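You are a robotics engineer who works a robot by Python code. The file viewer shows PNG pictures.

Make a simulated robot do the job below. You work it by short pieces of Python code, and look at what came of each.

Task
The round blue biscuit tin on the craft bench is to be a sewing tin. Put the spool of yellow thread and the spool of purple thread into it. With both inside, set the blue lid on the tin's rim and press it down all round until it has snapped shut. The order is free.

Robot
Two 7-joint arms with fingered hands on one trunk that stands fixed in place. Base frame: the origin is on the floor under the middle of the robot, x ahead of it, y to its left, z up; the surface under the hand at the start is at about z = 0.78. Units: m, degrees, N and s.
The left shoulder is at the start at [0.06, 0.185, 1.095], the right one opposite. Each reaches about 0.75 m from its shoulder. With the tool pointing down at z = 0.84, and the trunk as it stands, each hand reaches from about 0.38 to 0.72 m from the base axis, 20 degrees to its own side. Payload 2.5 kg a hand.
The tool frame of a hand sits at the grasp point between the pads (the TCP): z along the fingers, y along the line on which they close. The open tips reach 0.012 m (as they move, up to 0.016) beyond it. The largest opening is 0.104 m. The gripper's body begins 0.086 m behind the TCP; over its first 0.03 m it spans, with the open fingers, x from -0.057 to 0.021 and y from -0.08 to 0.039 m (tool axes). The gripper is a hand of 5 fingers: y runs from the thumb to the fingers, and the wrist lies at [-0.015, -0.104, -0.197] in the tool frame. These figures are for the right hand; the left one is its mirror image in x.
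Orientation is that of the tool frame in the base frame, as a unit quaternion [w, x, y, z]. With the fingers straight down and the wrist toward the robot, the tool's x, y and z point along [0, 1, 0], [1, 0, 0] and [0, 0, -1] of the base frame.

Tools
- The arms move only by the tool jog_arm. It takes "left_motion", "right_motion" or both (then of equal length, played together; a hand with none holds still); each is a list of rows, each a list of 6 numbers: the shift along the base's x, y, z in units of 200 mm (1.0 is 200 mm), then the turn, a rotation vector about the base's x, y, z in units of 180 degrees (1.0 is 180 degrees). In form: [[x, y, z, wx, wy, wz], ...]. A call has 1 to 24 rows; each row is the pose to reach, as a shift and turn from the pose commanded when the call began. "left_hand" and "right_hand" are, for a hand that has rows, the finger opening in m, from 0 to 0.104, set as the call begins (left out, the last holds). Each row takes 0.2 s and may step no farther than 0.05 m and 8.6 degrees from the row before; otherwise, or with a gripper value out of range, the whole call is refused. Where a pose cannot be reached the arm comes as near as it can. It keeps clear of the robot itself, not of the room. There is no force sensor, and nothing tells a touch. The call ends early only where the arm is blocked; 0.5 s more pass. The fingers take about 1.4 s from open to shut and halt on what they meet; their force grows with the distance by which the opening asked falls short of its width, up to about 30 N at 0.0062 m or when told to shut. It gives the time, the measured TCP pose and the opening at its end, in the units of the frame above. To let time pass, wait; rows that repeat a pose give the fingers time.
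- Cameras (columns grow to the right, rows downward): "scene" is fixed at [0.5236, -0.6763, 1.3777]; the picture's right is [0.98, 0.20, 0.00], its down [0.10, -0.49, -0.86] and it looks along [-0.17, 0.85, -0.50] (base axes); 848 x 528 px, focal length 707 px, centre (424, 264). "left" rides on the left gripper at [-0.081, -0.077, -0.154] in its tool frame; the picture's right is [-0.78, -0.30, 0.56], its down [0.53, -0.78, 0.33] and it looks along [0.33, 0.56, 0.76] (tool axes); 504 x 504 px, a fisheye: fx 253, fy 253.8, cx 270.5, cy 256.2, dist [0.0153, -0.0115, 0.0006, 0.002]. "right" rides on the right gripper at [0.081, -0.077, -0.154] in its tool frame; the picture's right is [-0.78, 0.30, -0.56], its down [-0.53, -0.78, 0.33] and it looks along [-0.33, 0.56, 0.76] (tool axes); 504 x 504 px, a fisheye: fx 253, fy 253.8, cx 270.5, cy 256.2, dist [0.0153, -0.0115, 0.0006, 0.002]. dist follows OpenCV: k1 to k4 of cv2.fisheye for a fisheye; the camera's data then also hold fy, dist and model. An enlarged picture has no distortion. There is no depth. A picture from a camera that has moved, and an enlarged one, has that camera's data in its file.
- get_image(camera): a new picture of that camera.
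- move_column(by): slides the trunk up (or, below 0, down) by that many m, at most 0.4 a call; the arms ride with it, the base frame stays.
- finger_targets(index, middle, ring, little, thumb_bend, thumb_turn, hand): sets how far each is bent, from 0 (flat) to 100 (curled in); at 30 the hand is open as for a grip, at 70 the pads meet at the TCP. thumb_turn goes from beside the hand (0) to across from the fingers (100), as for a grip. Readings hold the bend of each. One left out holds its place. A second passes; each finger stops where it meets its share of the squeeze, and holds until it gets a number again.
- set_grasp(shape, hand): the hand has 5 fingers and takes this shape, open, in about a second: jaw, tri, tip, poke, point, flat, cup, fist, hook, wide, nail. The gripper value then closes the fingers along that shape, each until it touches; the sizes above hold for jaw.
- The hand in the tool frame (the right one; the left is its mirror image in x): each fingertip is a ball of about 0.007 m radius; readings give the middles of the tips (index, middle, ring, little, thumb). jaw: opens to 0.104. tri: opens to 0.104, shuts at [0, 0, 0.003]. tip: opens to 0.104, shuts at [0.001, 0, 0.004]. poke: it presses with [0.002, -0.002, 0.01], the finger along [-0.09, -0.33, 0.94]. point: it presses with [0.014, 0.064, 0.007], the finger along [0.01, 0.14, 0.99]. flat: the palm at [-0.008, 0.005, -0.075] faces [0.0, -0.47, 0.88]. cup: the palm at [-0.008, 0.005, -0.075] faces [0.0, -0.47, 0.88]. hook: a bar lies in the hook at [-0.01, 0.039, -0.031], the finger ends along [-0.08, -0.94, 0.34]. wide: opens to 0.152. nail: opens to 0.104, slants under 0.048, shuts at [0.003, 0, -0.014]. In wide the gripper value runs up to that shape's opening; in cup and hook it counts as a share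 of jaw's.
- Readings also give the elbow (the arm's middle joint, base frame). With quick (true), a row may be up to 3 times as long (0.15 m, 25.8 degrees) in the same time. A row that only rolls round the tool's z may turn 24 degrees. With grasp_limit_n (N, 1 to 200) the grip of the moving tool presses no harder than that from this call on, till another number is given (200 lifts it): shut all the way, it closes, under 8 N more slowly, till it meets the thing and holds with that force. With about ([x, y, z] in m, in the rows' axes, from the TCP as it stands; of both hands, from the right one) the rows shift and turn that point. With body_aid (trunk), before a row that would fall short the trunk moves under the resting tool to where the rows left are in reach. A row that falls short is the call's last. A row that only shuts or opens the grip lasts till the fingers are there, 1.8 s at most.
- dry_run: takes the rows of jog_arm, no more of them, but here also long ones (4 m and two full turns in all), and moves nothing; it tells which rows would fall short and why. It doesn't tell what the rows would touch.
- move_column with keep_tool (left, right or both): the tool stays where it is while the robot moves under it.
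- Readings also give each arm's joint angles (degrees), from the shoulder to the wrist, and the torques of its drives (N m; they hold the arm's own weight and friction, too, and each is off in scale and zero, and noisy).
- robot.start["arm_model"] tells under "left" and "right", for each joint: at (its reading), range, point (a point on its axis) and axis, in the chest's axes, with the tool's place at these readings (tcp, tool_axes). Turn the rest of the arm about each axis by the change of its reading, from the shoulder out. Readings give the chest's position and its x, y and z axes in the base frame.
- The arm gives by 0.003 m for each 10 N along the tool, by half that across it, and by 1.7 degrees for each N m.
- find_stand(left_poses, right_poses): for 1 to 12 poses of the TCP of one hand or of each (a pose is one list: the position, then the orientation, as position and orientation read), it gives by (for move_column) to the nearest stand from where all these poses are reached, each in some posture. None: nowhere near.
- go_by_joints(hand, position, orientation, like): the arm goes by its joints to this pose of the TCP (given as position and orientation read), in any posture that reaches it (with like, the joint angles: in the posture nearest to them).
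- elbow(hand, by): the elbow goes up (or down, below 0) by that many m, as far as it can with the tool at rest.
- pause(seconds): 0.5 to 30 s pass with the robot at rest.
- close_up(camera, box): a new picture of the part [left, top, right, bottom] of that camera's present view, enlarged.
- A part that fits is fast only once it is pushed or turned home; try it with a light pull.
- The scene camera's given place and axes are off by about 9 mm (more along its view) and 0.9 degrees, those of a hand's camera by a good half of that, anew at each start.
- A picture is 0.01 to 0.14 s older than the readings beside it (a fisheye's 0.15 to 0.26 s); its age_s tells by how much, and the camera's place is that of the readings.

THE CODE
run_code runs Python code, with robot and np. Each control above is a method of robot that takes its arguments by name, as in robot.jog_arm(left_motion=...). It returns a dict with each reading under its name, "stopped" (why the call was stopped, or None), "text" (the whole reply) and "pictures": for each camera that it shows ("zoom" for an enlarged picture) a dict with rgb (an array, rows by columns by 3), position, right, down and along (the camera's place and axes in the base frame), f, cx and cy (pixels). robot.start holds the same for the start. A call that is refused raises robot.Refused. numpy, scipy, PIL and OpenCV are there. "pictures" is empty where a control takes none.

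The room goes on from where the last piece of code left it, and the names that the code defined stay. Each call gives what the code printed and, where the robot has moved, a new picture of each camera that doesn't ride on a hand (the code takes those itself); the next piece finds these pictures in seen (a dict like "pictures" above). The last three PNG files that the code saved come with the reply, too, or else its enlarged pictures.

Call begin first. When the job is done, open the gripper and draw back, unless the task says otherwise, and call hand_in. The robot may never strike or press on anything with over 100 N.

Request:
begin()

```text
The code runs in /workdir/runs/start0.
time_s: 0.0
left_position: [0.5199, 0.1728, 1.1253]
left_orientation: [0.0, 0.707, 0.707, -0.001]
left_finger_gap: 0.1037
left_shape: jaw
left_bend: [30.0, 30.0, 30.0, 30.0, 30.0, 97.0]
left_fingertips: [[-0.0068, 0.0584, 0.0031], [0.0107, 0.0587, 0.0041], [0.0287, 0.0604, 0.0], [0.043, 0.0565, -0.0193], [0.0005, -0.0591, 0.0022]]
left_joint angles: [105.9, 37.5, -62.8, 83.6, 71.5, -101.3, 40.3]
left_joint torques: [11.51, 0.78, 3.74, -0.54, -0.29, 0.61, 0.06]
left_elbow: [0.2737, 0.3335, 1.1683]
right_position: [0.5225, -0.164, 1.0758]
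right_orientation: [-0.001, 0.707, 0.707, -0.001]
right_finger_gap: 0.1035
right_shape: jaw
right_bend: [30.0, 30.0, 30.0, 30.0, 30.0, 97.0]
right_fingertips: [[0.0061, 0.0586, 0.0024], [-0.0107, 0.0585, 0.0041], [-0.0279, 0.0591, -0.0001], [-0.0431, 0.057, -0.019], [0.0006, -0.058, 0.0017]]
right_joint angles: [100.0, 40.2, -64.9, 90.9, -110.5, 96.7, -135.0]
right_joint torques: [11.3, 0.18, 4.35, 0.26, -0.65, -0.54, 0.12]
right_elbow: [0.2739, -0.3471, 1.1401]
trunk travel left (down, up): [-0.65, 0.2]
chest position: [0.0047, 0.0003, 1.0955]
chest axes: [[1.0, -0.0004, -0.0044], [0.0004, 1.0, 0.0], [0.0044, 0.0, 1.0]]
at 0 s; pictures: scene
```

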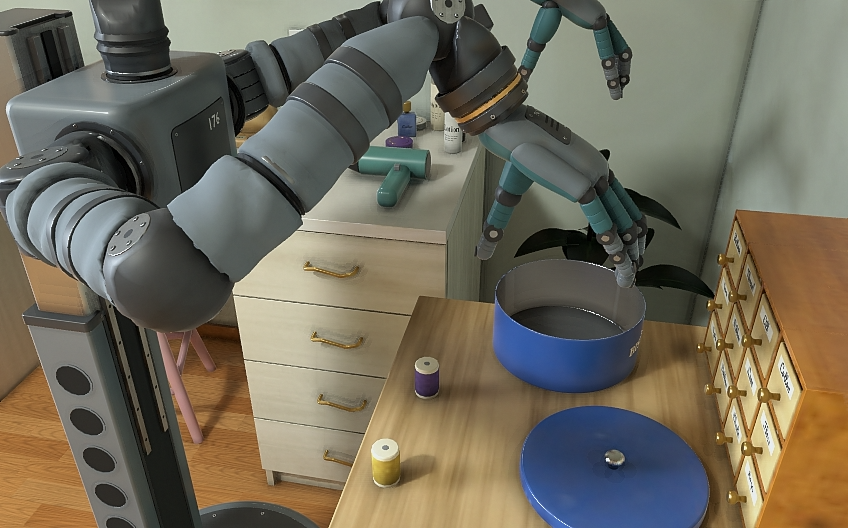

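```python
from PIL import Image
import cv2, json
def save(p,name):
    Image.fromarray(p['rgb']).save(name)
print(robot.start.keys())
print(robot.start['arm_model'])
P={}
for c in ['left','right','scene']:
    r=robot.get_image(camera=c)
    print(r.keys())
    p=r['pictures'][c]; P[c]=p
    print(c,{k:v for k,v in p.items() if k!='rgb'})
    save(p,c+'.png')
```

```text
dict_keys(['stopped', 'text', 'time_s', 'left_position', 'left_orientation', 'left_finger_gap', 'left_shape', 'left_bend', 'left_fingertips', 'left_joint angles', 'left_joint torques', 'left_elbow', 'right_position', 'right_orientation', 'right_finger_gap', 'right_shape', 'right_bend', 'right_fingertips', 'right_joint angles', 'right_joint torques', 'right_elbow', 'trunk travel left (down, up)', 'chest position', 'chest axes', 'pictures', 'arm_model'])
{'left': {'at': [105.92, 37.49, -62.79, 83.56, 71.5, -101.32, 40.27], 'range': [[-66.0, 170.0], [-23.0, 147.0], [-147.0, 147.0], [2.0, 144.0], [-164.0, 164.0], [-115.0, 115.0], [-172.0, 172.0]], 'point': [[0.0552, 0.1248, 0.0002], [0.0552, 0.185, 0.0002], [0.1169, 0.2343, 0.0181], [0.2688, 0.3352, 0.0717], [0.3219, 0.2972, 0.1246], [0.4044, 0.1875, 0.2305], [0.4378, 0.1875, 0.1868]], 'axis': [[0.0, -1.0, 0.0], [-0.2785, 0.0, 0.9604], [-0.762, -0.6087, -0.221], [0.515, -0.3627, -0.7767], [-0.4756, 0.6329, -0.6109], [-0.513, -0.7637, -0.3919], [-0.6074, 0.0003, 0.7944]], 'slides': [False, False, False, False, False, False, False], 'tcp': [0.5102, 0.1724, 0.034], 'tool_axes': [[-0.0007, 1.0, -0.0009], [1.0, 0.0007, 0.007], [0.007, -0.0009, -1.0]]}, 'right': {'at': [100.03, 40.17, -64.88, 90.92, -110.46, 96.71, -135.0], 'range': [[-66.0, 170.0], [-23.0, 147.0], [-147.0, 147.0], [2.0, 144.0], [-164.0, 164.0], [-115.0, 115.0], [-172.0, 172.0]], 'point': [[0.0552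, -0.1248, 0.0002], [0.0552, -0.185, 0.0002], [0.1161, -0.2373, 0.0113], [0.2682, -0.3453, 0.0475], [0.3231, -0.3007, 0.0928], [0.4075, -0.179, 0.1829], [0.4409, -0.179, 0.1392]], 'axis': [[0.0, -1.0, 0.0], [0.1785, 0.0, -0.9839], [0.7519, -0.645, 0.1364], [-0.431, -0.3244, 0.842], [0.4867, 0.7022, 0.5197], [-0.5613, 0.7072, -0.4299], [0.608, -0.0002, -0.794]], 'slides': [False, False, False, False, False, False, False], 'tcp': [0.5135, -0.164, -0.0136], 'tool_axes': [[0.0002, 1.0, -0.0001], [1.0, -0.0002, 0.0077], [0.0077, -0.0001, -1.0]]}}
dict_keys(['stopped', 'text', 'taken', 'pictures'])
left {'position': array([0.4423, 0.0911, 1.2797]), 'right': array([-0.2979, -0.7773, -0.5541]), 'down': array([-0.7774,  0.5344, -0.3317]), 'along': array([ 0.554 ,  0.3319, -0.7634]), 'f': 253.0, 'cx': 270.5, 'cy': 256.2, 'fy': 253.8, 'dist': array([ 0.0153, -0.0115,  0.0006,  0.002 ]), 'model': 'fisheye', 'age_s': 0.187}
dict_keys(['stopped', 'text', 'taken', 'pictures'])
right {'position': array([ 0.4457, -0.082 ,  1.231 ]), 'right': array([ 0.2968, -0.7761,  0.5564]), 'down': array([-0.7771, -0.5349, -0.3316]), 'along': array([ 0.555 , -0.334 , -0.7618]), 'f': 253.0, 'cx': 270.5, 'cy': 256.2, 'fy': 253.8, 'dist': array([ 0.0153, -0.0115,  0.0006,  0.002 ]), 'model': 'fisheye', 'age_s': 0.244}
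dict_keys(['stopped', 'text', 'taken', 'pictures'])
scene {'position': array([ 0.5236, -0.6763,  1.3777]), 'right': array([0.9806, 0.1962, 0.    ]), 'down': array([ 0.099 , -0.4948, -0.8634]), 'along': array([-0.1694,  0.8466, -0.5046]), 'f': 707.2, 'cx': 424.0, 'cy': 264.0, 'age_s': 0.112}
at 0 s; pictures: left.png, right.png, scene.png
```

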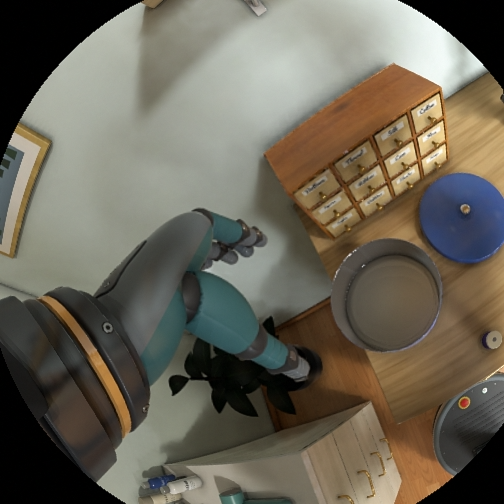

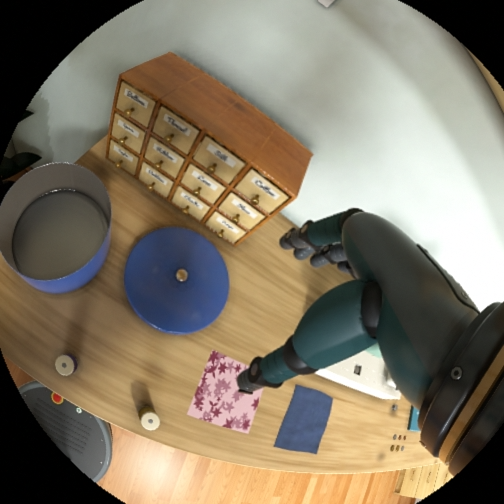

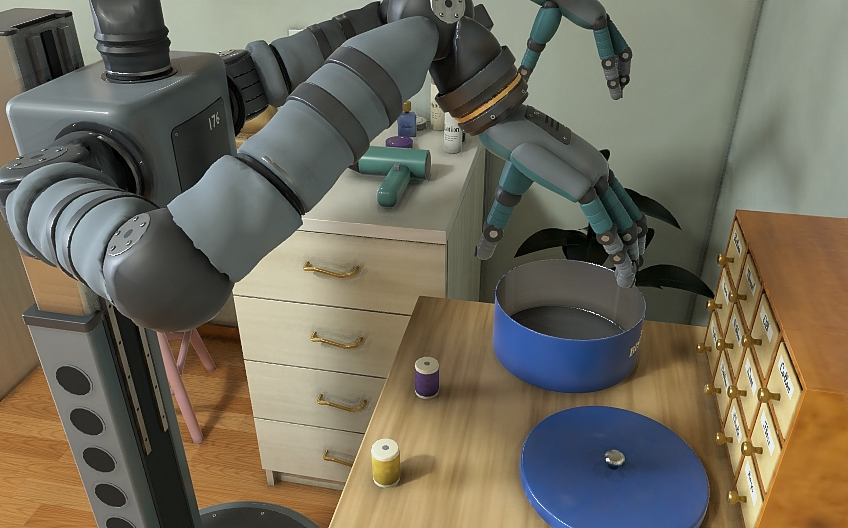

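```python
Z={}
def zoom(c,box,name):
    r=robot.close_up(camera=c,box=box)
    p=r['pictures']['zoom']; Z[name]=p
    print(name,p['rgb'].shape,{k:v for k,v in p.items() if k!='rgb'})
    save(p,name+'.png'); return p
zoom('scene',[340,340,480,500],'s_sp')
zoom('scene',[480,240,670,410],'s_tin')
zoom('scene',[500,388,730,528],'s_lid')
```

```text
s_sp (528, 848, 3) {'position': array([ 0.5236, -0.6763,  1.3777]), 'right': array([0.9806, 0.1962, 0.    ]), 'down': array([ 0.099 , -0.4948, -0.8634]), 'along': array([-0.1694,  0.8466, -0.5046]), 'f': 2333.9, 'cx': 470.2, 'cy': -250.8, 'age_s': 0.112}
s_tin (528, 848, 3) {'position': array([ 0.5236, -0.6763,  1.3777]), 'right': array([0.9806, 0.1962, 0.    ]), 'down': array([ 0.099 , -0.4948, -0.8634]), 'along': array([-0.1694,  0.8466, -0.5046]), 'f': 2196.6, 'cx': -45.0, 'cy': 74.5, 'age_s': 0.112}
s_lid (528, 848, 3) {'position': array([ 0.5236, -0.6763,  1.3777]), 'right': array([0.9806, 0.1962, 0.    ]), 'down': array([ 0.099 , -0.4948, -0.8634]), 'along': array([-0.1694,  0.8466, -0.5046]), 'f': 2607.6, 'cx': -280.2, 'cy': -445.4, 'age_s': 0.112}
at 0 s; pictures: s_sp.png, s_tin.png, s_lid.png
```

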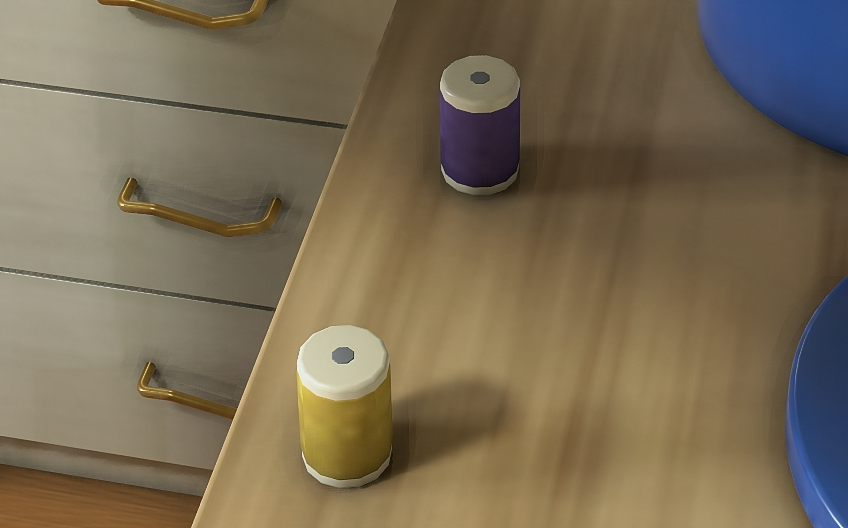

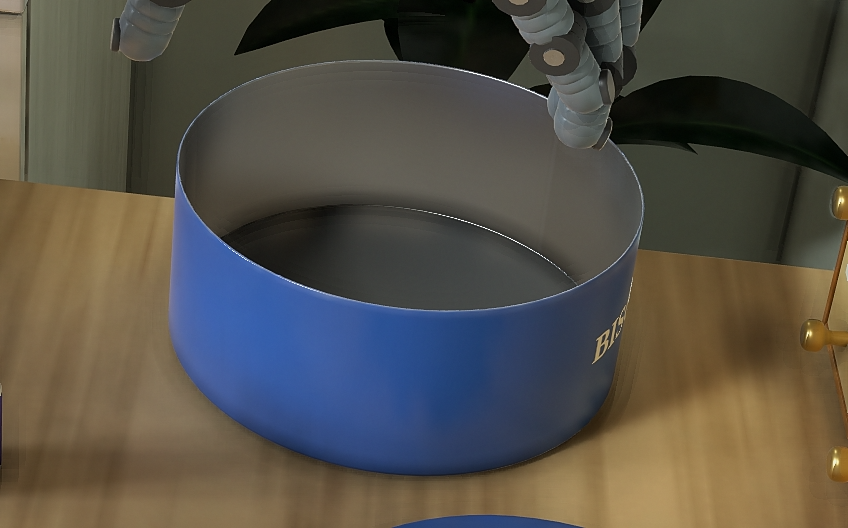

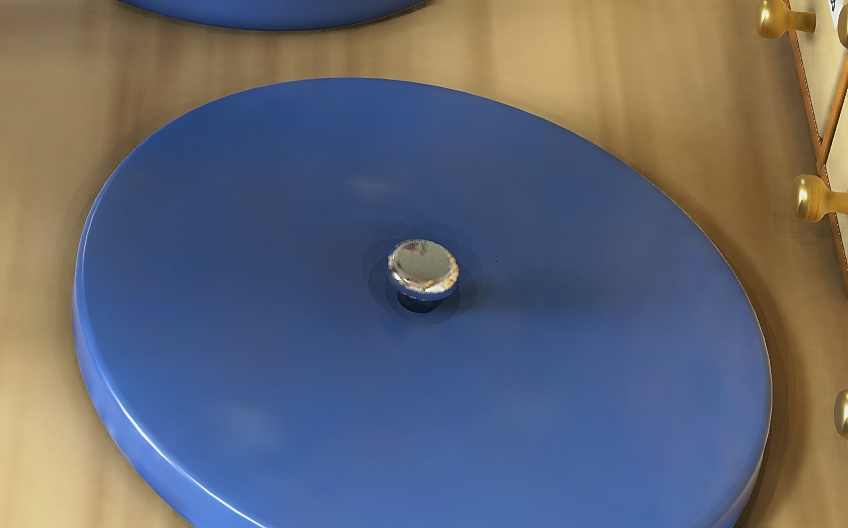

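```python
zoom('right',[40,340,180,450],'r_sp')
zoom('right',[0,150,240,340],'r_tl')
zoom('left',[320,160,504,370],'l_tl')
```

```text
r_sp (504, 504, 3) {'position': array([ 0.4457, -0.082 ,  1.231 ]), 'right': array([ 0.2968, -0.7761,  0.5564]), 'down': array([-0.7771, -0.5349, -0.3316]), 'along': array([ 0.555 , -0.334 , -0.7618]), 'f': 282.0, 'cx': 604.6, 'cy': -101.0, 'age_s': 0.244}
r_tl (504, 504, 3) {'position': array([ 0.4457, -0.082 ,  1.231 ]), 'right': array([ 0.2968, -0.7761,  0.5564]), 'down': array([-0.7771, -0.5349, -0.3316]), 'along': array([ 0.555 , -0.334 , -0.7618]), 'f': 183.9, 'cx': 394.2, 'cy': 394.2, 'age_s': 0.244}
l_tl (504, 504, 3) {'position': array([0.4423, 0.0911, 1.2797]), 'right': array([-0.2979, -0.7773, -0.5541]), 'down': array([-0.7774,  0.5344, -0.3317]), 'along': array([ 0.554 ,  0.3319, -0.7634]), 'f': 390.5, 'cx': -72.4, 'cy': 226.5, 'age_s': 0.187}
at 0 s; pictures: r_sp.png, r_tl.png, l_tl.png
```

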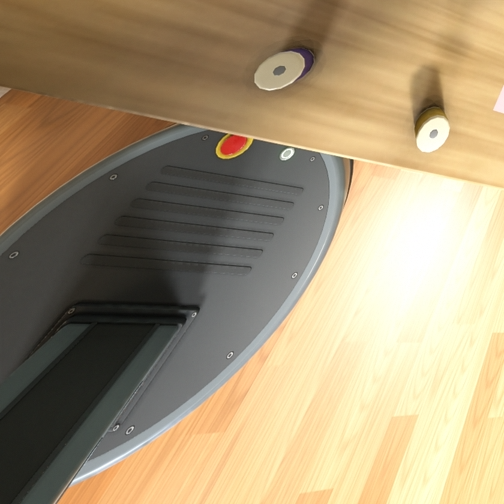

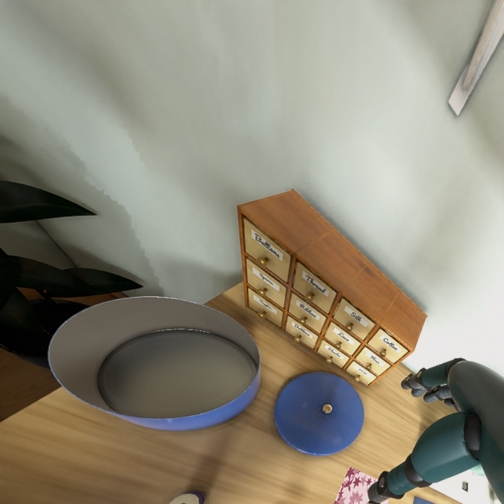

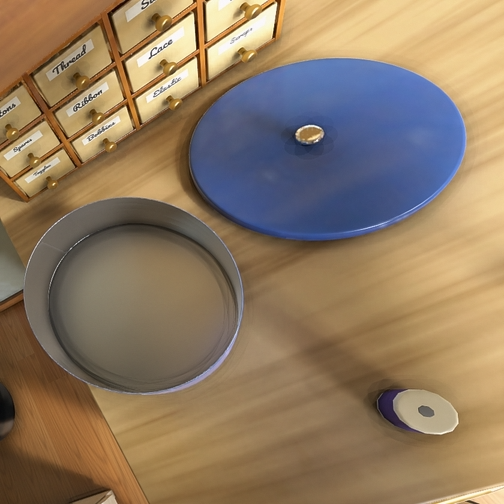

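```python
from scipy.spatial.transform import Rotation as Rot
from scipy.optimize import least_squares
def ray(p,u,v):
    if p.get('model')=='fisheye':
        K=np.array([[p['f'],0,p['cx']],[0,p['fy'],p['cy']],[0,0,1]])
        xd=(u-p['cx'])/p['f']; yd=(v-p['cy'])/p['fy']; td=np.hypot(xd,yd); k=p['dist']; t=td
        for _ in range(20): t=td/(1+k[0]*t**2+k[1]*t**4+k[2]*t**6+k[3]*t**8)
        s=np.sin(t)/max(td,1e-9); d=np.array([xd*s,yd*s,np.cos(t)])
    else:
        d=np.array([(u-p['cx'])/p['f'],(v-p['cy'])/p['f'],1.])
    w=d[0]*p['right']+d[1]*p['down']+d[2]*p['along']
    return np.array(p['position']),w/np.linalg.norm(w)
def proj(p,X):
    X=np.atleast_2d(X)-p['position']
    c=np.stack([X@p['right'],X@p['down'],X@p['along']],1)
    if p.get('model')=='fisheye':
        r=np.hypot(c[:,0],c[:,1]); t=np.arctan2(r,c[:,2]); k=p['dist']
        td=t*(1+k[0]*t**2+k[1]*t**4+k[2]*t**6+k[3]*t**8)
        return np.stack([p['f']*td*c[:,0]/r+p['cx'],p['fy']*td*c[:,1]/r+p['cy']],1)
    return np.stack([p['f']*c[:,0]/c[:,2]+p['cx'],p['f']*c[:,1]/c[:,2]+p['cy']],1)
def onz(p,u,v,z):
    o,d=ray(p,u,v); return o+d*(z-o[2])/d[2]
def tri(obs):
    A=np.zeros((3,3));b=np.zeros(3);rs=[ray(*o) for o in obs]
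    for o,d in rs:
        M=np.eye(3)-np.outer(d,d);A+=M;b+=M@o
    X=np.linalg.solve(A,b)
    return X,[np.linalg.norm(np.cross(X-o,d)) for o,d in rs]
np.set_printoptions(precision=4,suppress=True)
print('purple',tri([(Z['s_sp'],480,77.5),(Z['r_sp'],279,71),(Z['l_tl'],426,411)]))
print('purple',tri([(Z['r_sp'],279,71),(Z['l_tl'],426,411)]))
print('yellow',tri([(Z['s_sp'],343,355),(Z['r_sp'],433,133)]))
print('knob',tri([(Z['s_lid'],423,261),(Z['r_tl'],327.5,409),(Z['l_tl'],309.5,133)]))
print('knob',tri([(Z['r_tl'],327.5,409),(Z['l_tl'],309.5,133)]))
def fitcirc(obs,x0):
    def res(x):
        out=[]
        for p,pts in obs:
            for u,v in pts:
                X=onz(p,u,v,x[2]); out.append(np.hypot(*(X[:2]-x[:2]))-x[3])
        return out
    r=least_squares(res,x0); return r.x,np.array(res(r.x))
rim_s=[(177,165),(200,113),(270,75),(370,60),(470,70),(630,165),(644,210),(620,258),(550,297),(460,310),(350,300),(250,260),(195,210)]
rim_l=[(24,290),(40,240),(80,207),(130,197),(190,213),(230,255),(243,305),(228,350),(190,382),(140,393),(90,383),(45,348)]
rim_r=[(49,355),(65,322),(110,301),(160,297),(220,311),(252,337),(260,362),(245,394),(205,414),(160,419),(110,411),(65,386)]
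print(fitcirc([(Z['s_tin'],rim_s),(Z['l_tl'],rim_l),(Z['r_tl'],rim_r)],[.55,.15,.87,.1]))
print(fitcirc([(Z['l_tl'],rim_l),(Z['r_tl'],rim_r)],[.55,.15,.87,.1]))
```

```text
purple (array([ 0.39  , -0.0207,  0.8481]), [np.float64(0.0059921019727988195), np.float64(0.008347463483271731), np.float64(0.0037021880315669157)])
purple (array([ 0.3844, -0.0225,  0.8285]), [np.float64(0.004235514408341383), np.float64(0.0042355144083414805)])
yellow (array([ 0.3763, -0.1656,  0.8524]), [np.float64(0.004984328777059608), np.float64(0.004984328777059748)])
knob (array([ 0.6072, -0.1157,  0.8317]), [np.float64(0.007088020278459614), np.float64(0.007725740966254141), np.float64(0.003245496471774424)])
knob (array([ 0.6132, -0.1232,  0.8063]), [np.float64(0.002287841655104785), np.float64(0.0022878416551049803)])
(array([0.5491, 0.1016, 0.8863, 0.0927]), array([-0.0065, -0.0048, -0.0018,  0.0036,  0.0084,  0.0096,  0.009 ,
        0.0064,  0.0033, -0.0001, -0.0024, -0.0058, -0.0076, -0.0009,
       -0.0028, -0.0043, -0.0055, -0.005 , -0.005 , -0.0026, -0.0007,
        0.0005,  0.0009,  0.0012,  0.0002,  0.0016, -0.0018, -0.0059,
       -0.0082, -0.0061, -0.0034,  0.0007,  0.0077,  0.0093,  0.0083,
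        0.0064,  0.0039]))
(array([0.549 , 0.1045, 0.871 , 0.0956]), array([-0.0006,  0.0004,  0.0007, -0.0002, -0.0008, -0.003 , -0.0028,
       -0.0028, -0.003 , -0.0034, -0.0029, -0.0026,  0.0029,  0.0026,
        0.001 , -0.0003,  0.0003, -0.0008, -0.0003,  0.0034,  0.0039,
        0.0031,  0.0025,  0.0026]))
at 0 s; pictures: none, as the robot has not moved
```

```python
def q2R(q): return Rot.from_quat([q[1],q[2],q[3],q[0]])
def R2q(R):
    q=R.as_quat(); return [float(q[3]),float(q[0]),float(q[1]),float(q[2])]
RD=Rot.from_matrix(np.array([[0,1,0],[1,0,0],[0,0,-1]],float).T)
def ori(yaw=0,pitch=0,roll=0):
    # pitch>0: the fingers lean forward (along tool y); yaw about base z
    return Rot.from_euler('z',yaw,degrees=True)*Rot.from_euler('y',-pitch,degrees=True)*Rot.from_euler('x',roll,degrees=True)*RD
S=dict(robot.start)
def upd(r):
    global S
    if 'right_position' in r or 'left_position' in r:
        S.update({k:v for k,v in r.items() if k not in('pictures',)})
    return r
def pose(h): return np.array(S[h+'_position']),q2R(S[h+'_orientation'])
def rows_to(h,p,R=None,step=0.035,astep=6.5,n=None):
    p0,R0=pose(h)
    dp=np.array(p,float)-p0
    rv=(R*R0.inv()).as_rotvec() if R is not None else np.zeros(3)
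    if n is None: n=int(max(1,np.ceil(np.linalg.norm(dp)/step),np.ceil(np.degrees(np.linalg.norm(rv))/astep)))
    return [[float(x) for x in np.r_[dp*(i/n)/0.2,rv*(i/n)/np.pi]] for i in range(1,n+1)]
def show(h):
    p,R=pose(h)
    e=(R*RD.inv()).as_euler('ZYX',degrees=True)
    print(h,'t',S['time_s'],'p',p,'yaw/pitch/roll',np.round([e[0],-e[1],e[2]],1),'gap',S[h+'_finger_gap'],'stopped',S.get('stopped'),'q',S[h+'_joint angles'],'chestz',S['chest position'][2])
def goto(h,p,R=None,grip=None,step=0.035,astep=6.5,quiet=False,**kw):
    for _ in range(4):
        rows=rows_to(h,p,R,step,astep)
        a={h+'_motion':rows[:24]}
        if grip is not None: a[h+'_hand']=grip
        r=upd(robot.jog_arm(**a,**kw))
        if len(rows)<=24 or r['stopped']: break
    if not quiet or r['stopped']: show(h)
    return r
def rel(h,d,n=None,step=0.02,rv=(0,0,0),grip=None,hold=0,quiet=False,**kw):
    d=np.array(d,float); rv=np.array(rv,float)
    if n is None: n=int(max(1,np.ceil(np.linalg.norm(d)/step),np.ceil(np.linalg.norm(rv)/5)))
    rows=[[float(x) for x in np.r_[d*i/n/0.2,rv*i/n/180]] for i in range(1,n+1)]
    rows+= [rows[-1]]*hold
    a={h+'_motion':rows}
    if grip is not None: a[h+'_hand']=grip
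    r=upd(robot.jog_arm(**a,**kw))
    if not quiet or r['stopped']: show(h)
    return r
def dry(h,p,R=None):
    r=robot.dry_run(**{h+'_motion':rows_to(h,p,R,0.04,8)[:24]}); print(r['text']); return r
for tgt in [((0.37,-0.165,0.815),ori(0)),((0.385,-0.022,0.815),ori(0)),((0.385,-0.022,0.815),ori(30)),((0.55,0.14,0.82),ori(0)),((0.55,0.14,0.82),ori(30)),((0.61,-0.12,0.80),ori(0)),((0.61,-0.12,0.80),ori(30))]:
    print(tgt[0]); dry('right',*tgt)
```

```text
(0.37, -0.165, 0.815)
every row is in reach
right fingertips at the last pose, as now bent (base frame): [[0.427, -0.159, 0.814], [0.428, -0.176, 0.813], [0.428, -0.193, 0.817], [0.426, -0.208, 0.836], [0.31, -0.165, 0.814]]
(0.385, -0.022, 0.815)
every row is in reach
right fingertips at the last pose, as now bent (base frame): [[0.442, -0.016, 0.814], [0.443, -0.033, 0.813], [0.443, -0.05, 0.817], [0.441, -0.065, 0.836], [0.325, -0.022, 0.814]]
(0.385, -0.022, 0.815)
every row is in reach
right fingertips at the last pose, as now bent (base frame): [[0.431, 0.012, 0.814], [0.441, -0.002, 0.813], [0.449, -0.017, 0.817], [0.455, -0.031, 0.836], [0.333, -0.051, 0.814]]
(0.55, 0.14, 0.82)
every row is in reach
right fingertips at the last pose, as now bent (base frame): [[0.607, 0.146, 0.819], [0.608, 0.129, 0.818], [0.608, 0.112, 0.822], [0.606, 0.097, 0.841], [0.49, 0.14, 0.819]]
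(0.55, 0.14, 0.82)
every row is in reach
right fingertips at the last pose, as now bent (base frame): [[0.596, 0.174, 0.819], [0.606, 0.16, 0.818], [0.614, 0.145, 0.822], [0.62, 0.131, 0.841], [0.498, 0.111, 0.819]]
(0.61, -0.12, 0.8)
every row is in reach
right fingertips at the last pose, as now bent (base frame): [[0.667, -0.114, 0.799], [0.668, -0.131, 0.798], [0.668, -0.148, 0.802], [0.666, -0.163, 0.821], [0.55, -0.12, 0.799]]
(0.61, -0.12, 0.8)
right hand would fall short: row 8 (row 8: joint 7 at its end (1 is at the shoulder); short by 0.016 m and 2.0 degrees; another posture of the arm reaches the last pose; with body_aid the robot looks for a place from which the rows are in reach)
right fingertips at the last pose, as now bent (base frame): [[0.656, -0.086, 0.799], [0.666, -0.1, 0.798], [0.674, -0.115, 0.802], [0.68, -0.129, 0.821], [0.558, -0.149, 0.799]]
at 0 s; pictures: scene
```

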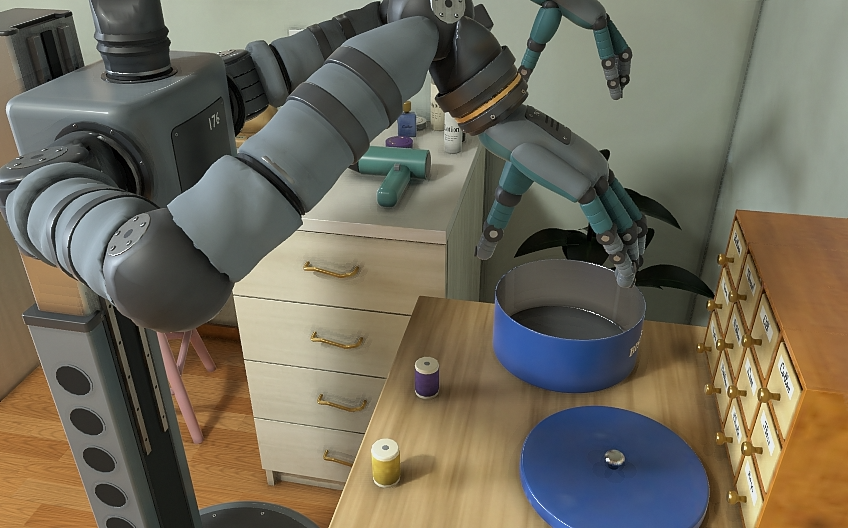

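```python
V=[dict(cam='left',p=P['left']),dict(cam='right',p=P['right'])]
def snap(c,name=None,keep=True):
    p=robot.get_image(camera=c)['pictures'][c]
    if keep: V.append(dict(cam=c,p=p))
    if name: save(p,name+'.png')
    return p
def wait(t=0.5): return upd(robot.pause(seconds=t))
goto('left',(0.50,0.22,1.0),ori(0)); wait(); snap('left','a')
goto('left',(0.46,0.30,1.0),ori(-25)); wait(); snap('left','b')
goto('right',(0.50,-0.10,0.98),ori(0)); wait(); snap('right','c')
```

```text
left t 1.9 p [0.5005 0.2203 1.0011] yaw/pitch/roll [-0.  -0.2 -0.2] gap 0.1037 stopped None q [86.6, 56.0, -62.7, 105.1, 67.4, -88.3, 44.1] chestz 1.0955
left t 4.3 p [0.4586 0.2996 0.9989] yaw/pitch/roll [-25.1   0.3  -0. ] gap 0.1039 stopped None q [79.6, 74.7, -55.5, 101.1, 91.4, -77.2, 0.8] chestz 1.095
right t 6.6 p [ 0.5018 -0.1017  0.9782] yaw/pitch/roll [-0.  -0.1 -0.1] gap 0.1035 stopped None q [89.3, 37.8, -71.1, 105.7, -119.6, 92.0, -117.6] chestz 1.095
at 7 s; pictures: scene, a.png, b.png, c.png
```

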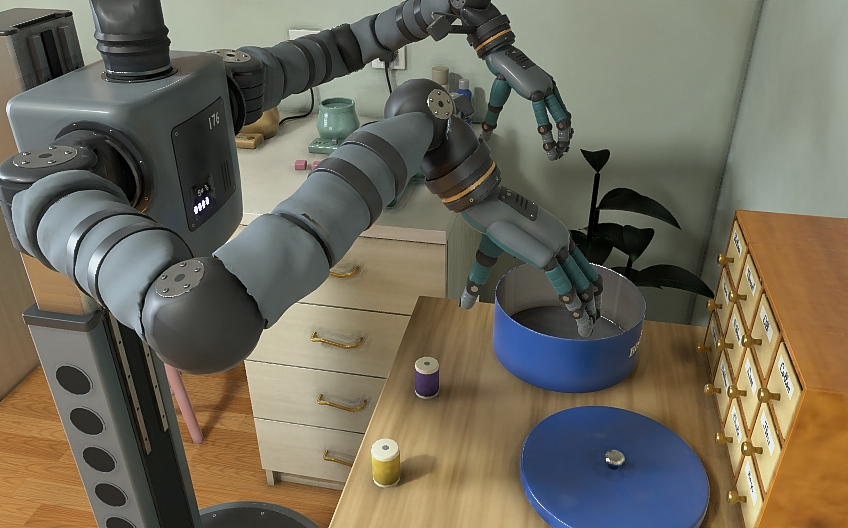

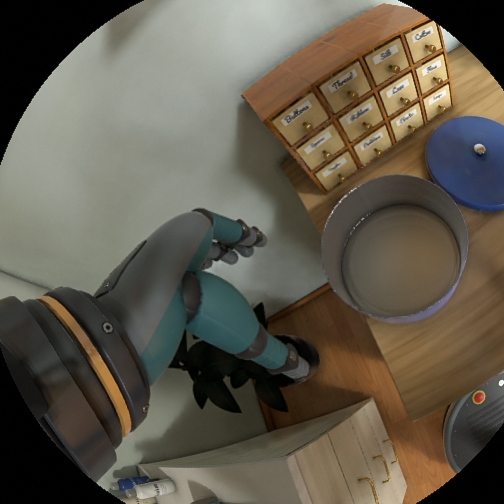

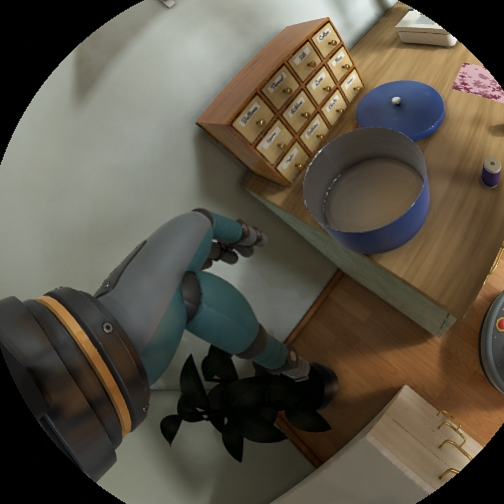

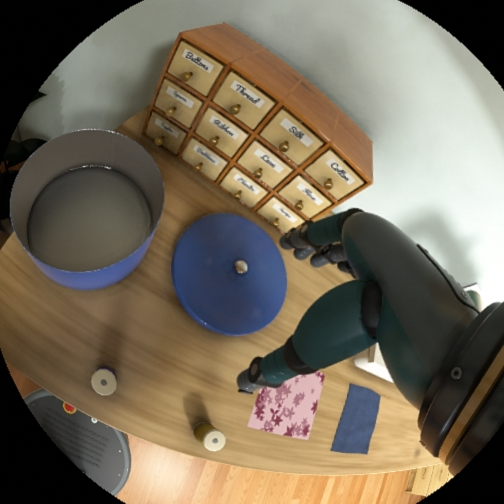

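```python
goto('right',(0.42,-0.22,0.93),ori(25)); wait(); snap('right','a')
goto('right',(0.38,-0.20,0.93),ori(0)); wait(); snap('right','b')
goto('right',(0.38,-0.08,0.93),ori(-20)); wait(); snap('right','c')
```

```text
right t 9.4 p [ 0.4176 -0.2195  0.9317] yaw/pitch/roll [25.   0.3  0. ] gap 0.1038 stopped None q [75.4, 77.5, -65.7, 124.0, -100.9, 65.2, -157.0] chestz 1.0939
right t 11.1 p [ 0.38   -0.1995  0.9297] yaw/pitch/roll [-0.2  0.4  0.1] gap 0.1038 stopped None q [76.5, 73.0, -65.7, 140.4, -118.0, 84.7, -114.2] chestz 1.0939
right t 12.9 p [ 0.3805 -0.0783  0.9295] yaw/pitch/roll [-19.8  -0.3  -0.5] gap 0.1038 stopped None q [91.7, 32.3, -82.8, 131.8, -117.6, 111.8, -68.5] chestz 1.0936
at 13 s; pictures: scene, a.png, b.png, c.png
```

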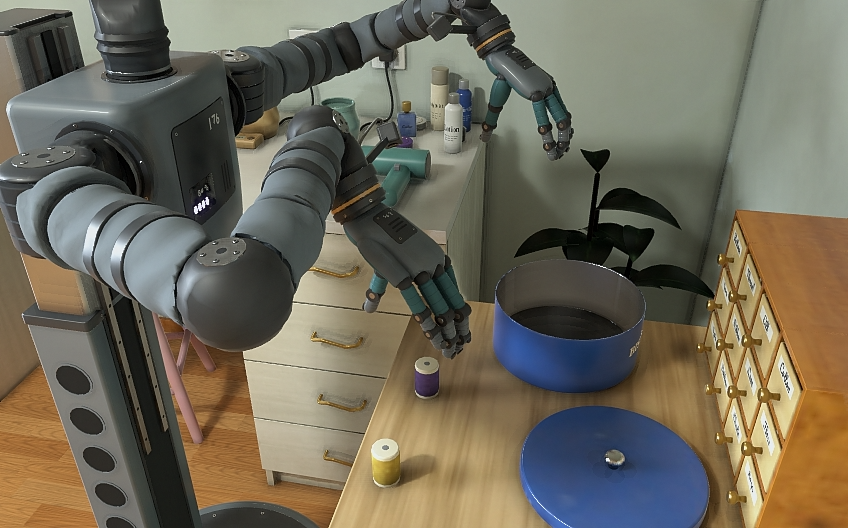

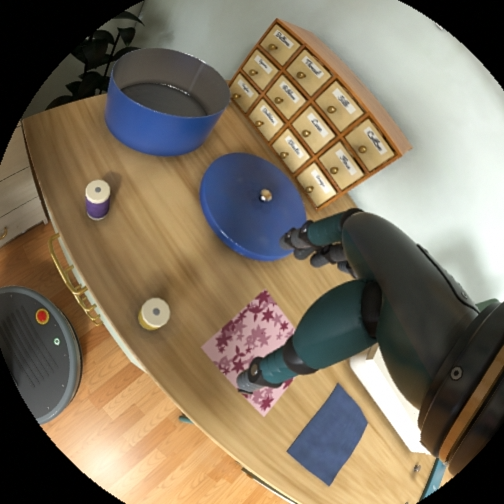

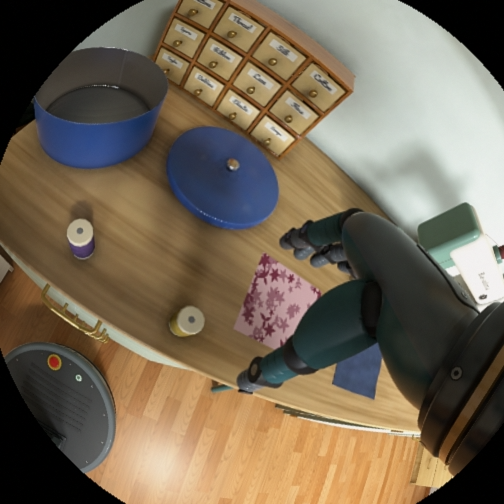

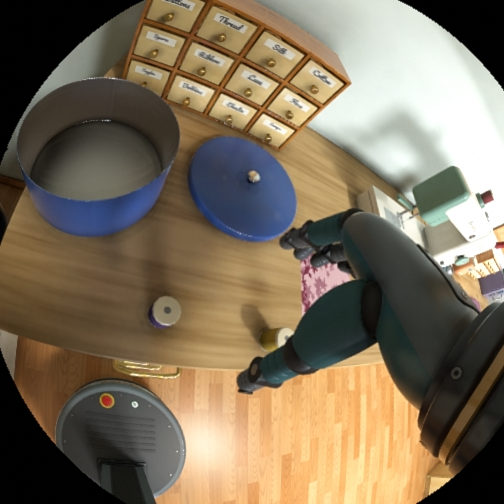

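```python
V.append(dict(cam='scene',p=seen['scene']))
sift=cv2.SIFT_create(nfeatures=4000,contrastThreshold=0.015)
def mask_for(c,shape):
    m=np.full(shape[:2],255,np.uint8)
    if c=='right':
        cv2.fillPoly(m,[np.array([(270,230),(355,195),(420,225),(504,290),(504,504),(440,490),(370,370),(240,405),(228,370),(300,310),(320,280)])],0)
    if c=='left':
        cv2.fillPoly(m,[np.array([(280,230),(200,195),(120,240),(80,280),(0,280),(0,504),(110,490),(190,350),(310,400),(325,360),(250,300),(240,275)])],0)
    if c!='scene':
        yy,xx=np.mgrid[:504,:504]; m[np.hypot(xx-270.5,yy-256.2)>268]=0
    else:
        m[:360,:480]=0; m[:170,:600]=0
    return m
def feats(v):
    if 'kp' in v: return
    g=cv2.cvtColor(v['p']['rgb'],cv2.COLOR_RGB2GRAY)
    g2=cv2.resize(g,None,fx=2,fy=2,interpolation=cv2.INTER_CUBIC)
    m=cv2.resize(mask_for(v['cam'],g.shape),None,fx=2,fy=2,interpolation=cv2.INTER_NEAREST)
    kp,de=sift.detectAndCompute(g2,m)
    v['kp']=np.array([k.pt for k in kp])/2-0.25-0.125; de=np.sqrt(de/de.sum(1,keepdims=True)); v['de']=de.astype(np.float32)
for v in V: feats(v)
print([len(v['kp']) for v in V])
bf=cv2.BFMatcher()
def matches(V):
    M=[]
    for i in range(len(V)):
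        for j in range(i+1,len(V)):
            mm=bf.knnMatch(V[i]['de'],V[j]['de'],k=2); n=0
            for a,b in mm:
                if a.distance<0.78*b.distance:
                    u=V[i]['kp'][a.queryIdx];w=V[j]['kp'][a.trainIdx]
                    X,e=tri([(V[i]['p'],*u),(V[j]['p'],*w)])
                    o1,d1=ray(V[i]['p'],*u);o2,d2=ray(V[j]['p'],*w)
                    r1=(X-o1)@d1;r2=(X-o2)@d2
                    if 0.1<r1<2.5 and 0.1<r2<2.5 and e[0]<0.006+0.01*r1 and X[2]>-0.1:
                        M.append((i,j,a.queryIdx,a.trainIdx,X));n+=1
            print((i,j,n),end=' ')
    return M
M=matches(V)
```

```text
[2021, 1904, 1957, 1824, 1800, 2077, 2058, 2079, 1728]
(0, 1, 116) (0, 2, 195) (0, 3, 73) (0, 4, 59) (0, 5, 33) (0, 6, 31) (0, 7, 53) (0, 8, 1) (1, 2, 62) (1, 3, 56) (1, 4, 299) (1, 5, 213) (1, 6, 202) (1, 7, 87) (1, 8, 2) (2, 3, 180) (2, 4, 123) (2, 5, 51) (2, 6, 68) (2, 7, 125) (2, 8, 5) (3, 4, 75) (3, 5, 54) (3, 6, 64) (3, 7, 101) (3, 8, 0) (4, 5, 158) (4, 6, 192) (4, 7, 169) (4, 8, 1) (5, 6, 449) (5, 7, 176) (5, 8, 1) (6, 7, 291) (6, 8, 0) (7, 8, 1)
at 13 s; pictures: none, as the robot has not moved
```

```python
CAL={c:np.zeros(6) for c in ['left','right','scene']}
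def corr(p,c,x=None):
    x=CAL[c] if x is None else x
    B=np.stack([p['right'],p['down'],p['along']],1)
    U,_,Vt=np.linalg.svd(B);B=U@Vt
    B2=B@Rot.from_rotvec(x[3:6]).as_matrix()
    q=dict(p);q['position']=p['position']+B@x[:3];q['right'],q['down'],q['along']=B2[:,0],B2[:,1],B2[:,2]
    return q
def camdirs(p,uv):
    B=np.stack([p['right'],p['down'],p['along']],1)
    return np.array([np.linalg.solve(B,ray(p,*u)[1]) for u in uv])
def prep(M):
    I=np.array([m[0] for m in M]);J=np.array([m[1] for m in M])
    D1=np.array([camdirs(V[m[0]]['p'],[V[m[0]]['kp'][m[2]]])[0] for m in M])
    D2=np.array([camdirs(V[m[1]]['p'],[V[m[1]]['kp'][m[3]]])[0] for m in M])
    return I,J,D1,D2
# tracks by union find
def tracks(M):
    par={}
    def f(a):
        while par.setdefault(a,a)!=a: a=par[a]
        return a
    def key(i,k): return (i,round(V[i]['kp'][k][0],1),round(V[i]['kp'][k][1],1))
    for i,j,a,b,X in M: par[f(key(i,a))]=f(key(j,b))
    T={}
    for a in list(par): T.setdefault(f(a),[]).append(a)
    return [t for t in T.values() if len({a[0] for a in t})==len(t) and len(t)>=3]
T=tracks(M);print(len(T))
def zoom2full(z,p,u,v): return proj(p,ray(z,u,v)[0]+ray(z,u,v)[1])[0]
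man={'purple':[(8,*zoom2full(Z['s_sp'],V[8]['p'],479.5,77.5)),(1,*zoom2full(Z['r_sp'],V[1]['p'],279,71)),(0,*zoom2full(Z['l_tl'],V[0]['p'],426,411)),(4,103.5,381.5),(5,97.5,189.5),(6,79.5,230.5),(7,167,310.5),(3,491.5,164.5)],
'yellow':[(8,*zoom2full(Z['s_sp'],V[8]['p'],342.5,355)),(1,*zoom2full(Z['r_sp'],V[1]['p'],433,133)),(4,214.5,440.5),(5,155,312),(6,190.5,320.5)],
'knob':[(8,*zoom2full(Z['s_lid'],V[8]['p'],422,261)),(1,*zoom2full(Z['r_tl'],V[1]['p'],327.5,409)),(0,*zoom2full(Z['l_tl'],V[0]['p'],309.5,133)),(4,241,267),(5,265,195),(6,233,163),(7,254,176),(2,480,148.5),(3,396.5,99.5)]}
def BA(T,man,pervview=True):
    TT=T+list(man.values())
    vi=np.array([a[0] for t in TT for a in t]);ti=np.array([k for k,t in enumerate(TT) for a in t])
    D=np.array([camdirs(V[a[0]]['p'],[a[1:]])[0] for t in TT for a in t])
    w=np.array([ (1. if k<len(T) else 2.5)*(2 if V[a[0]]['cam']=='scene' else 1) for k,t in enumerate(TT) for a in t])
    cams=['left','right','scene'];nv=len(V)
    def solve(x):
        O=np.zeros((nv,3));B=np.zeros((nv,3,3))
        for i,v in enumerate(V):
            k=cams.index(v['cam']); q=corr(v['p'],v['cam'],x[6*k:6*k+6]+x[18+6*i:24+6*i])
            O[i]=q['position'];B[i]=np.stack([q['right'],q['down'],q['along']],1)
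        d=np.einsum('nij,nj->ni',B[vi],D);d/=np.linalg.norm(d,axis=1,keepdims=True);o=O[vi]
        ww=w**2
        for it in range(2):
            Mx=(np.eye(3)-d[:,:,None]*d[:,None,:])*ww[:,None,None]
            A=np.zeros((len(TT),3,3));b=np.zeros((len(TT),3));np.add.at(A,ti,Mx);np.add.at(b,ti,np.einsum('nij,nj->ni',Mx,o))
            X=np.linalg.solve(A,b[...,None])[...,0]
            r=X[ti]-o;L=np.linalg.norm(r,axis=1);ww=(w/L)**2
        return X,np.cross(r/L[:,None],d)*253
    def res(x):
        X,e=solve(x)
        sg=np.r_[[.004]*3,[.007]*3,[.004]*3,[.007]*3,[.007]*3,[.011]*3,np.tile(np.r_[[.0005]*3,[.0015]*3],nv)]
        e=(e*w[:,None]).ravel()/0.5
        return np.r_[np.sign(e)*np.sqrt(2*np.log1p(e**2/2)),x/sg]
    r=least_squares(res,np.zeros(18+6*nv),x_scale=0.003)
    X,e=solve(r.x);en=np.linalg.norm(e,axis=1)
    print('median px',np.median(en),'cost',r.cost)
    for k,c in enumerate(cams): CAL[c]=r.x[6*k:6*k+6];print(c,CAL[c][:3]*1000,np.degrees(CAL[c][3:]))
    for i,v in enumerate(V): v['dx']=r.x[18+6*i:24+6*i]; print(i,v['dx'][:3]*1000,np.degrees(v['dx'][3:]))
    for k,n in enumerate(man): print(n,X[len(T)+k],np.round(en[ti==len(T)+k],1))
    return X,en,ti
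X,en,ti=BA(T,man)
T2=[t for k,t in enumerate(T) if en[ti==k].max()<1.5];print(len(T2))
X,en,ti=BA(T2,man)
sel=X[:len(T2)];print(np.sort(sel[(sel[:,2]>0.75)&(sel[:,2]<0.8)&(sel[:,0]<0.68)&(sel[:,0]>0.33)][:,2]))
```

```text
466
median px 0.22795560951069418 cost 2502.198776194807
left [ 1.299   2.635  -7.5843] [ 0.189  -0.4685  0.2834]
right [-3.6192 -2.0903  4.3943] [-0.1064  0.3748  0.139 ]
scene [ -8.9742   7.5492 -15.7539] [-0.55   -0.1412  0.003 ]
0 [-0.1     0.014   0.6239] [ 0.     -0.0565 -0.0404]
1 [-0.4074  0.3071 -0.4694] [-0.041  -0.0453  0.0035]
2 [ 0.3345 -0.1399 -0.4483] [-0.0166  0.0426  0.0602]
3 [-0.2142  0.167  -0.2941] [ 0.0252 -0.0076 -0.0068]
4 [0.027  0.0663 0.6797] [ 0.0515  0.0716 -0.0033]
5 [-0.4068 -0.1351  0.0639] [-0.0357 -0.0134 -0.041 ]
6 [0.6386 0.0853 0.6522] [ 0.0062 -0.0027  0.022 ]
7 [ 0.0923 -0.3563 -0.8577] [0.0142 0.007  0.0252]
8 [-0.0458  0.0385 -0.0804] [-0.0102 -0.0026  0.0001]
purple [ 0.3846 -0.0209  0.825 ] [0.  0.7 0.3 0.5 0.6 0.4 0.8 0.8]
yellow [ 0.3688 -0.1693  0.8254] [0.2 0.4 0.4 0.1 0.6]
knob [ 0.6095 -0.1199  0.8132] [0.  1.  0.4 0.1 0.6 0.7 0.3 0.3 0.1]
391
median px 0.1875611708485555 cost 338.37392163920646
left [ 1.6558  2.4334 -8.0846] [ 0.1316 -0.4881  0.2869]
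right [-3.8105 -1.9983  4.1877] [-0.1375  0.391   0.1419]
scene [ -9.5141   8.3967 -15.9001] [-0.4889 -0.1305 -0.0117]
0 [-0.1565  0.1095  0.635 ] [ 0.0201 -0.0667 -0.0242]
1 [-0.3989  0.2373 -0.4188] [-0.0504 -0.0395  0.005 ]
2 [ 0.3235 -0.214  -0.408 ] [-0.0364  0.0481  0.0562]
3 [-0.1411  0.1424 -0.3533] [ 0.0224 -0.0038 -0.0188]
4 [-0.0486  0.1158  0.66  ] [0.0537 0.0879 0.0008]
5 [-0.2827 -0.0873  0.0312] [-0.0174 -0.054  -0.0443]
6 [0.579  0.0863 0.5997] [0.0017 0.0083 0.021 ]
7 [ 0.0916 -0.3832 -0.8067] [0.0062 0.0153 0.0241]
8 [-0.0485  0.0428 -0.0811] [-0.0091 -0.0024 -0.0002]
purple [ 0.3843 -0.0209  0.825 ] [0.  0.6 0.4 0.5 0.5 0.4 0.7 0.7]
yellow [ 0.3684 -0.1693  0.8253] [0.2 0.4 0.3 0.1 0.6]
knob [ 0.6092 -0.12    0.8131] [0.  1.  0.4 0.1 0.7 0.7 0.3 0.3 0.1]
[0.7736 0.7745 0.7783 0.779  0.7795 0.7795 0.7796 0.7801 0.7801 0.7802
 0.7802 0.7802 0.7802 0.7803 0.7803 0.7804 0.7804 0.7804 0.7804 0.7804
 0.7805 0.7805 0.7806 0.7806 0.7806 0.7806 0.7806 0.7807 0.7807 0.7807
 0.7808 0.7808 0.7808 0.7808 0.7808 0.7808 0.7809 0.7809 0.7809 0.7809
 0.7809 0.7809 0.781  0.781  0.781  0.7811 0.7811 0.7811 0.7811 0.7811
 0.7811 0.7812 0.7812 0.7812 0.7812 0.7812 0.7812 0.7813 0.7813 0.7813
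 0.7813 0.7813 0.7813 0.7813 0.7813 0.7813 0.7813 0.7814 0.7814 0.7814
 0.7814 0.7814 0.7814 0.7814 0.7814 0.7814 0.7815 0.7815 0.7815 0.7815
 0.7816 0.7816 0.7816 0.7816 0.7816 0.7816 0.7817 0.7817 0.7817 0.7817
 0.7818 0.7818 0.7818 0.7818 0.7818 0.7818 0.7819 0.7819 0.7819 0.7819
 0.7819 0.7819 0.782  0.782  0.782  0.782  0.782  0.7821 0.7821 0.7821
 0.7822 0.7822 0.7822 0.7822 0.7823 0.7823 0.7823 0.7824 0.7824 0.7824
 0.7824 0.7826 0.7828 0.7828 0.7828 0.783  0.7831 0.7832 0.7833 0.7833
 0.7839 0.7839 0.7839 0.785  0.7858 0.7875 0.7966]
at 13 s; pictures: none, as the robot has not moved
```

```python
def CV(i): return corr(V[i]['p'],V[i]['cam'],CAL[V[i]['cam']]+V[i].get('dx',0))
zs=lambda n: corr(Z[n],'scene')
zr=lambda n: corr(Z[n],'right',CAL['right']+V[1]['dx'])
zl=lambda n: corr(Z[n],'left',CAL['left']+V[0]['dx'])
print(fitcirc([(zs('s_tin'),rim_s),(zl('l_tl'),rim_l),(zr('r_tl'),rim_r)],[.55,.15,.87,.1]))
lid_s=[(84,270),(100,190),(160,127),(250,89),(350,77),(480,93),(600,146),(700,225),(760,330),(771,400),(750,480),(130,420),(200,486),(100,360)]
lid_l=[(191,160),(215,100),(270,66),(330,58),(400,69),(450,100),(466,140),(445,190),(390,222),(310,233),(240,215)]
print(fitcirc([(zs('s_lid'),lid_s),(zl('l_tl'),lid_l)],[.61,-.12,.795,.1]))
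def circ(c,r,n=120):
    a=np.linspace(0,2*np.pi,n,endpoint=False);return np.c_[c[0]+r*np.cos(a),c[1]+r*np.sin(a),np.full(n,c[2])]
def overlay(p,sets,name,s=1,crop=None):
    im=cv2.resize(np.ascontiguousarray(p['rgb']),None,fx=s,fy=s,interpolation=cv2.INTER_CUBIC)
    cols=[(255,0,0),(0,255,0),(255,255,0),(255,0,255),(0,255,255),(255,255,255)]
    for k,X in enumerate(sets):
        for u,v in proj(p,X):
            if abs(u)<3000 and abs(v)<3000: cv2.circle(im,(int(round((u+.5)*s-.5)),int(round((v+.5)*s-.5))),1,cols[k%6],-1)
    if crop: im=im[int(crop[1]*s):int(crop[3]*s),int(crop[0]*s):int(crop[2]*s)]
    Image.fromarray(im).save(name+'.png')
tin,_=fitcirc([(zs('s_tin'),rim_s),(zl('l_tl'),rim_l),(zr('r_tl'),rim_r)],[.55,.15,.87,.1])
lid,_=fitcirc([(zs('s_lid'),lid_s),(zl('l_tl'),lid_l)],[.61,-.12,.795,.1])
overlay(zs('s_tin'),[circ(tin,tin[3]),circ([*tin[:2],0.7805],tin[3])],'a')
overlay(zs('s_lid'),[circ(lid,lid[3]),circ([*lid[:2],0.7805],lid[3]),circ([.6092,-.12,.8131],.01,30),circ([.6092,-.12,lid[2]],.005,20)],'b')
overlay(zs('s_sp'),[circ([.3843,-.0209,.825],.015,30),circ([.3843,-.0209,.7805],.015,30),circ([.3684,-.1693,.825],.015,30),circ([.3684,-.1693,.7805],.015,30)],'c')
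```

```text
(array([0.5507, 0.1061, 0.8645, 0.0969]), array([ 0.0002, -0.0003, -0.0016, -0.0011,  0.0005,  0.0001,  0.0005,
       -0.0004, -0.0007, -0.0013, -0.0002, -0.0004, -0.0007,  0.0001,
       -0.0002, -0.0005, -0.0012, -0.0007, -0.0014,  0.0002,  0.0011,
        0.0012,  0.0008,  0.0006, -0.0002, -0.    ,  0.0005,  0.0001,
        0.    ,  0.0019,  0.0007,  0.0003,  0.0024,  0.0016,  0.0001,
       -0.0009, -0.0008]))
(array([ 0.6101, -0.1207,  0.7964,  0.0985]), array([-0.0012,  0.0007,  0.0005, -0.0004, -0.0005,  0.0008, -0.0001,
        0.0002, -0.0007, -0.0003,  0.0005,  0.0011, -0.    , -0.0005,
       -0.0006,  0.0012,  0.0035, -0.0013, -0.0029, -0.0013,  0.0001,
        0.0025,  0.0017, -0.0002, -0.0028]))
at 13 s; pictures: a.png, b.png, c.png
```

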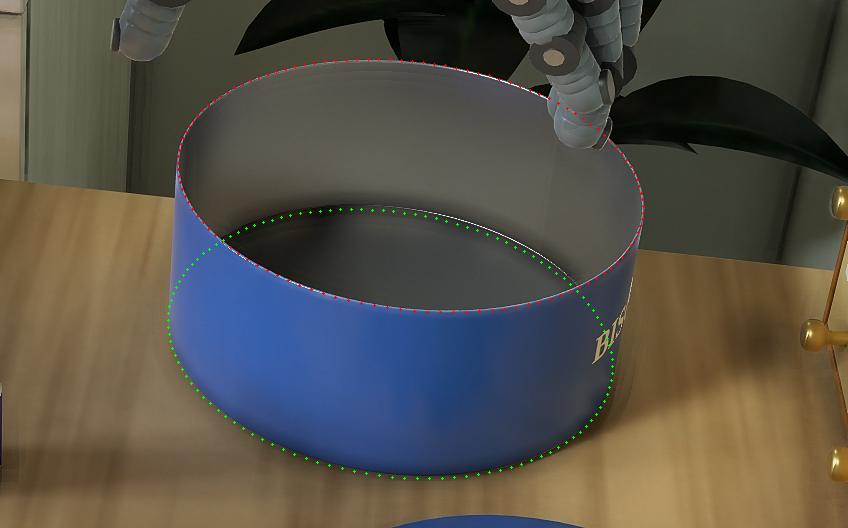

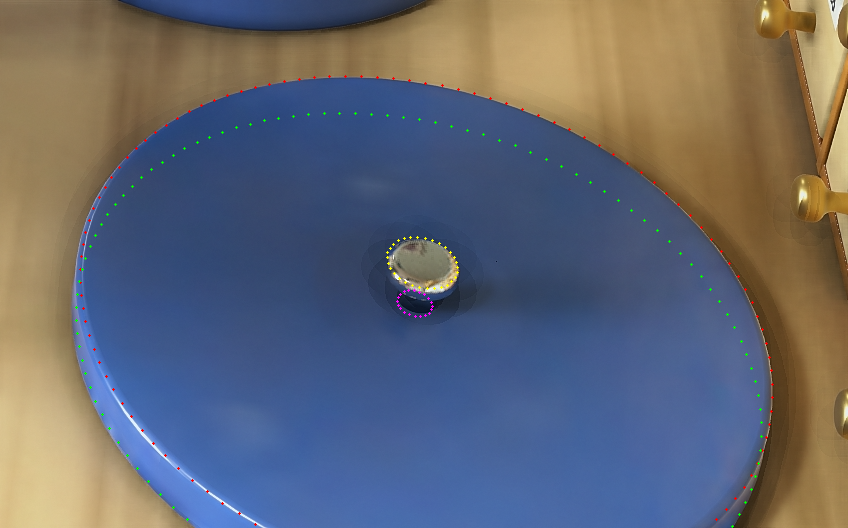

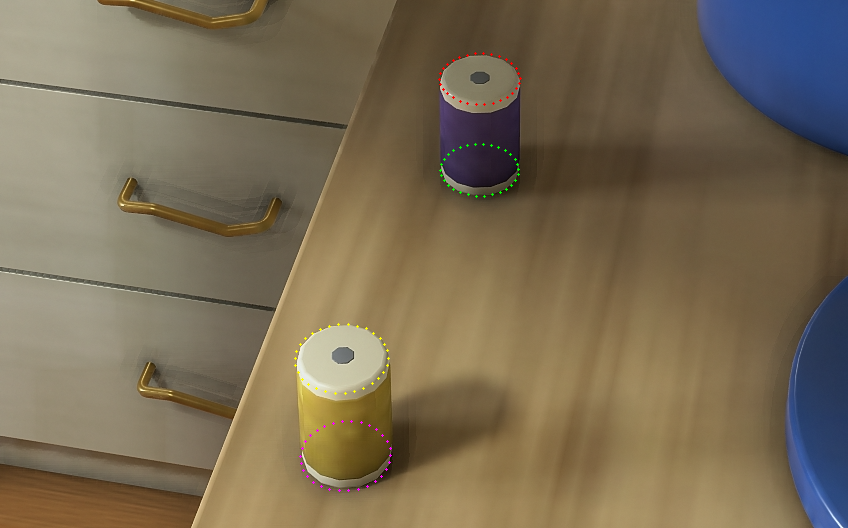

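```python
PU=np.array([.3843,-.0209,.825]);YE=np.array([.3684,-.1693,.825])
goto('right',(PU[0],PU[1]+0.002,0.90),ori(0),grip=0.065)
goto('right',(PU[0],PU[1]+0.002,0.85),ori(0),step=0.02)
def tips(h):
    p,R=pose(h);return p+R.apply(np.array(S[h+'_fingertips']))
print(S['right_fingertips']);print(tips('right'))
p=snap('right',keep=False)
overlay(corr(p,'right'),[tips('right'),circ(PU,.015,20)],'a',s=4,crop=(170,190,370,390))
z=zoom('scene',[340,260,520,420],'z')
overlay(corr(z,'scene'),[tips('right'),circ(PU,.015,20)],'z')
```

```text
right t 14.6 p [ 0.3831 -0.0217  0.9   ] yaw/pitch/roll [-0.1 -0.   0. ] gap 0.0593 stopped None q [94.2, 27.3, -93.7, 129.4, -124.6, 94.2, -78.2] chestz 1.0968
right t 16.4 p [ 0.3839 -0.0185  0.8518] yaw/pitch/roll [-0.2 -0.   0. ] gap 0.0662 stopped None q [88.2, 26.1, -100.2, 127.7, -134.2, 91.2, -75.5] chestz 1.0968
[[0.0063, 0.0399, 0.0046], [-0.0107, 0.0405, 0.0051], [-0.0272, 0.04, 0.0007], [-0.0434, 0.0424, -0.0121], [0.0003, -0.0401, 0.0027]]
[[ 0.4238 -0.0123  0.8472]
 [ 0.4244 -0.0293  0.8467]
 [ 0.4238 -0.0458  0.8511]
 [ 0.4262 -0.062   0.8639]
 [ 0.3438 -0.0181  0.8491]]
z (528, 848, 3) {'position': array([ 0.5236, -0.6763,  1.3777]), 'right': array([0.9806, 0.1962, 0.    ]), 'down': array([ 0.099 , -0.4948, -0.8634]), 'along': array([-0.1694,  0.8466, -0.5046]), 'f': 2333.9, 'cx': 404.2, 'cy': 13.2, 'age_s': 0.061}
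at 16 s; pictures: scene, a.png, z.png
```

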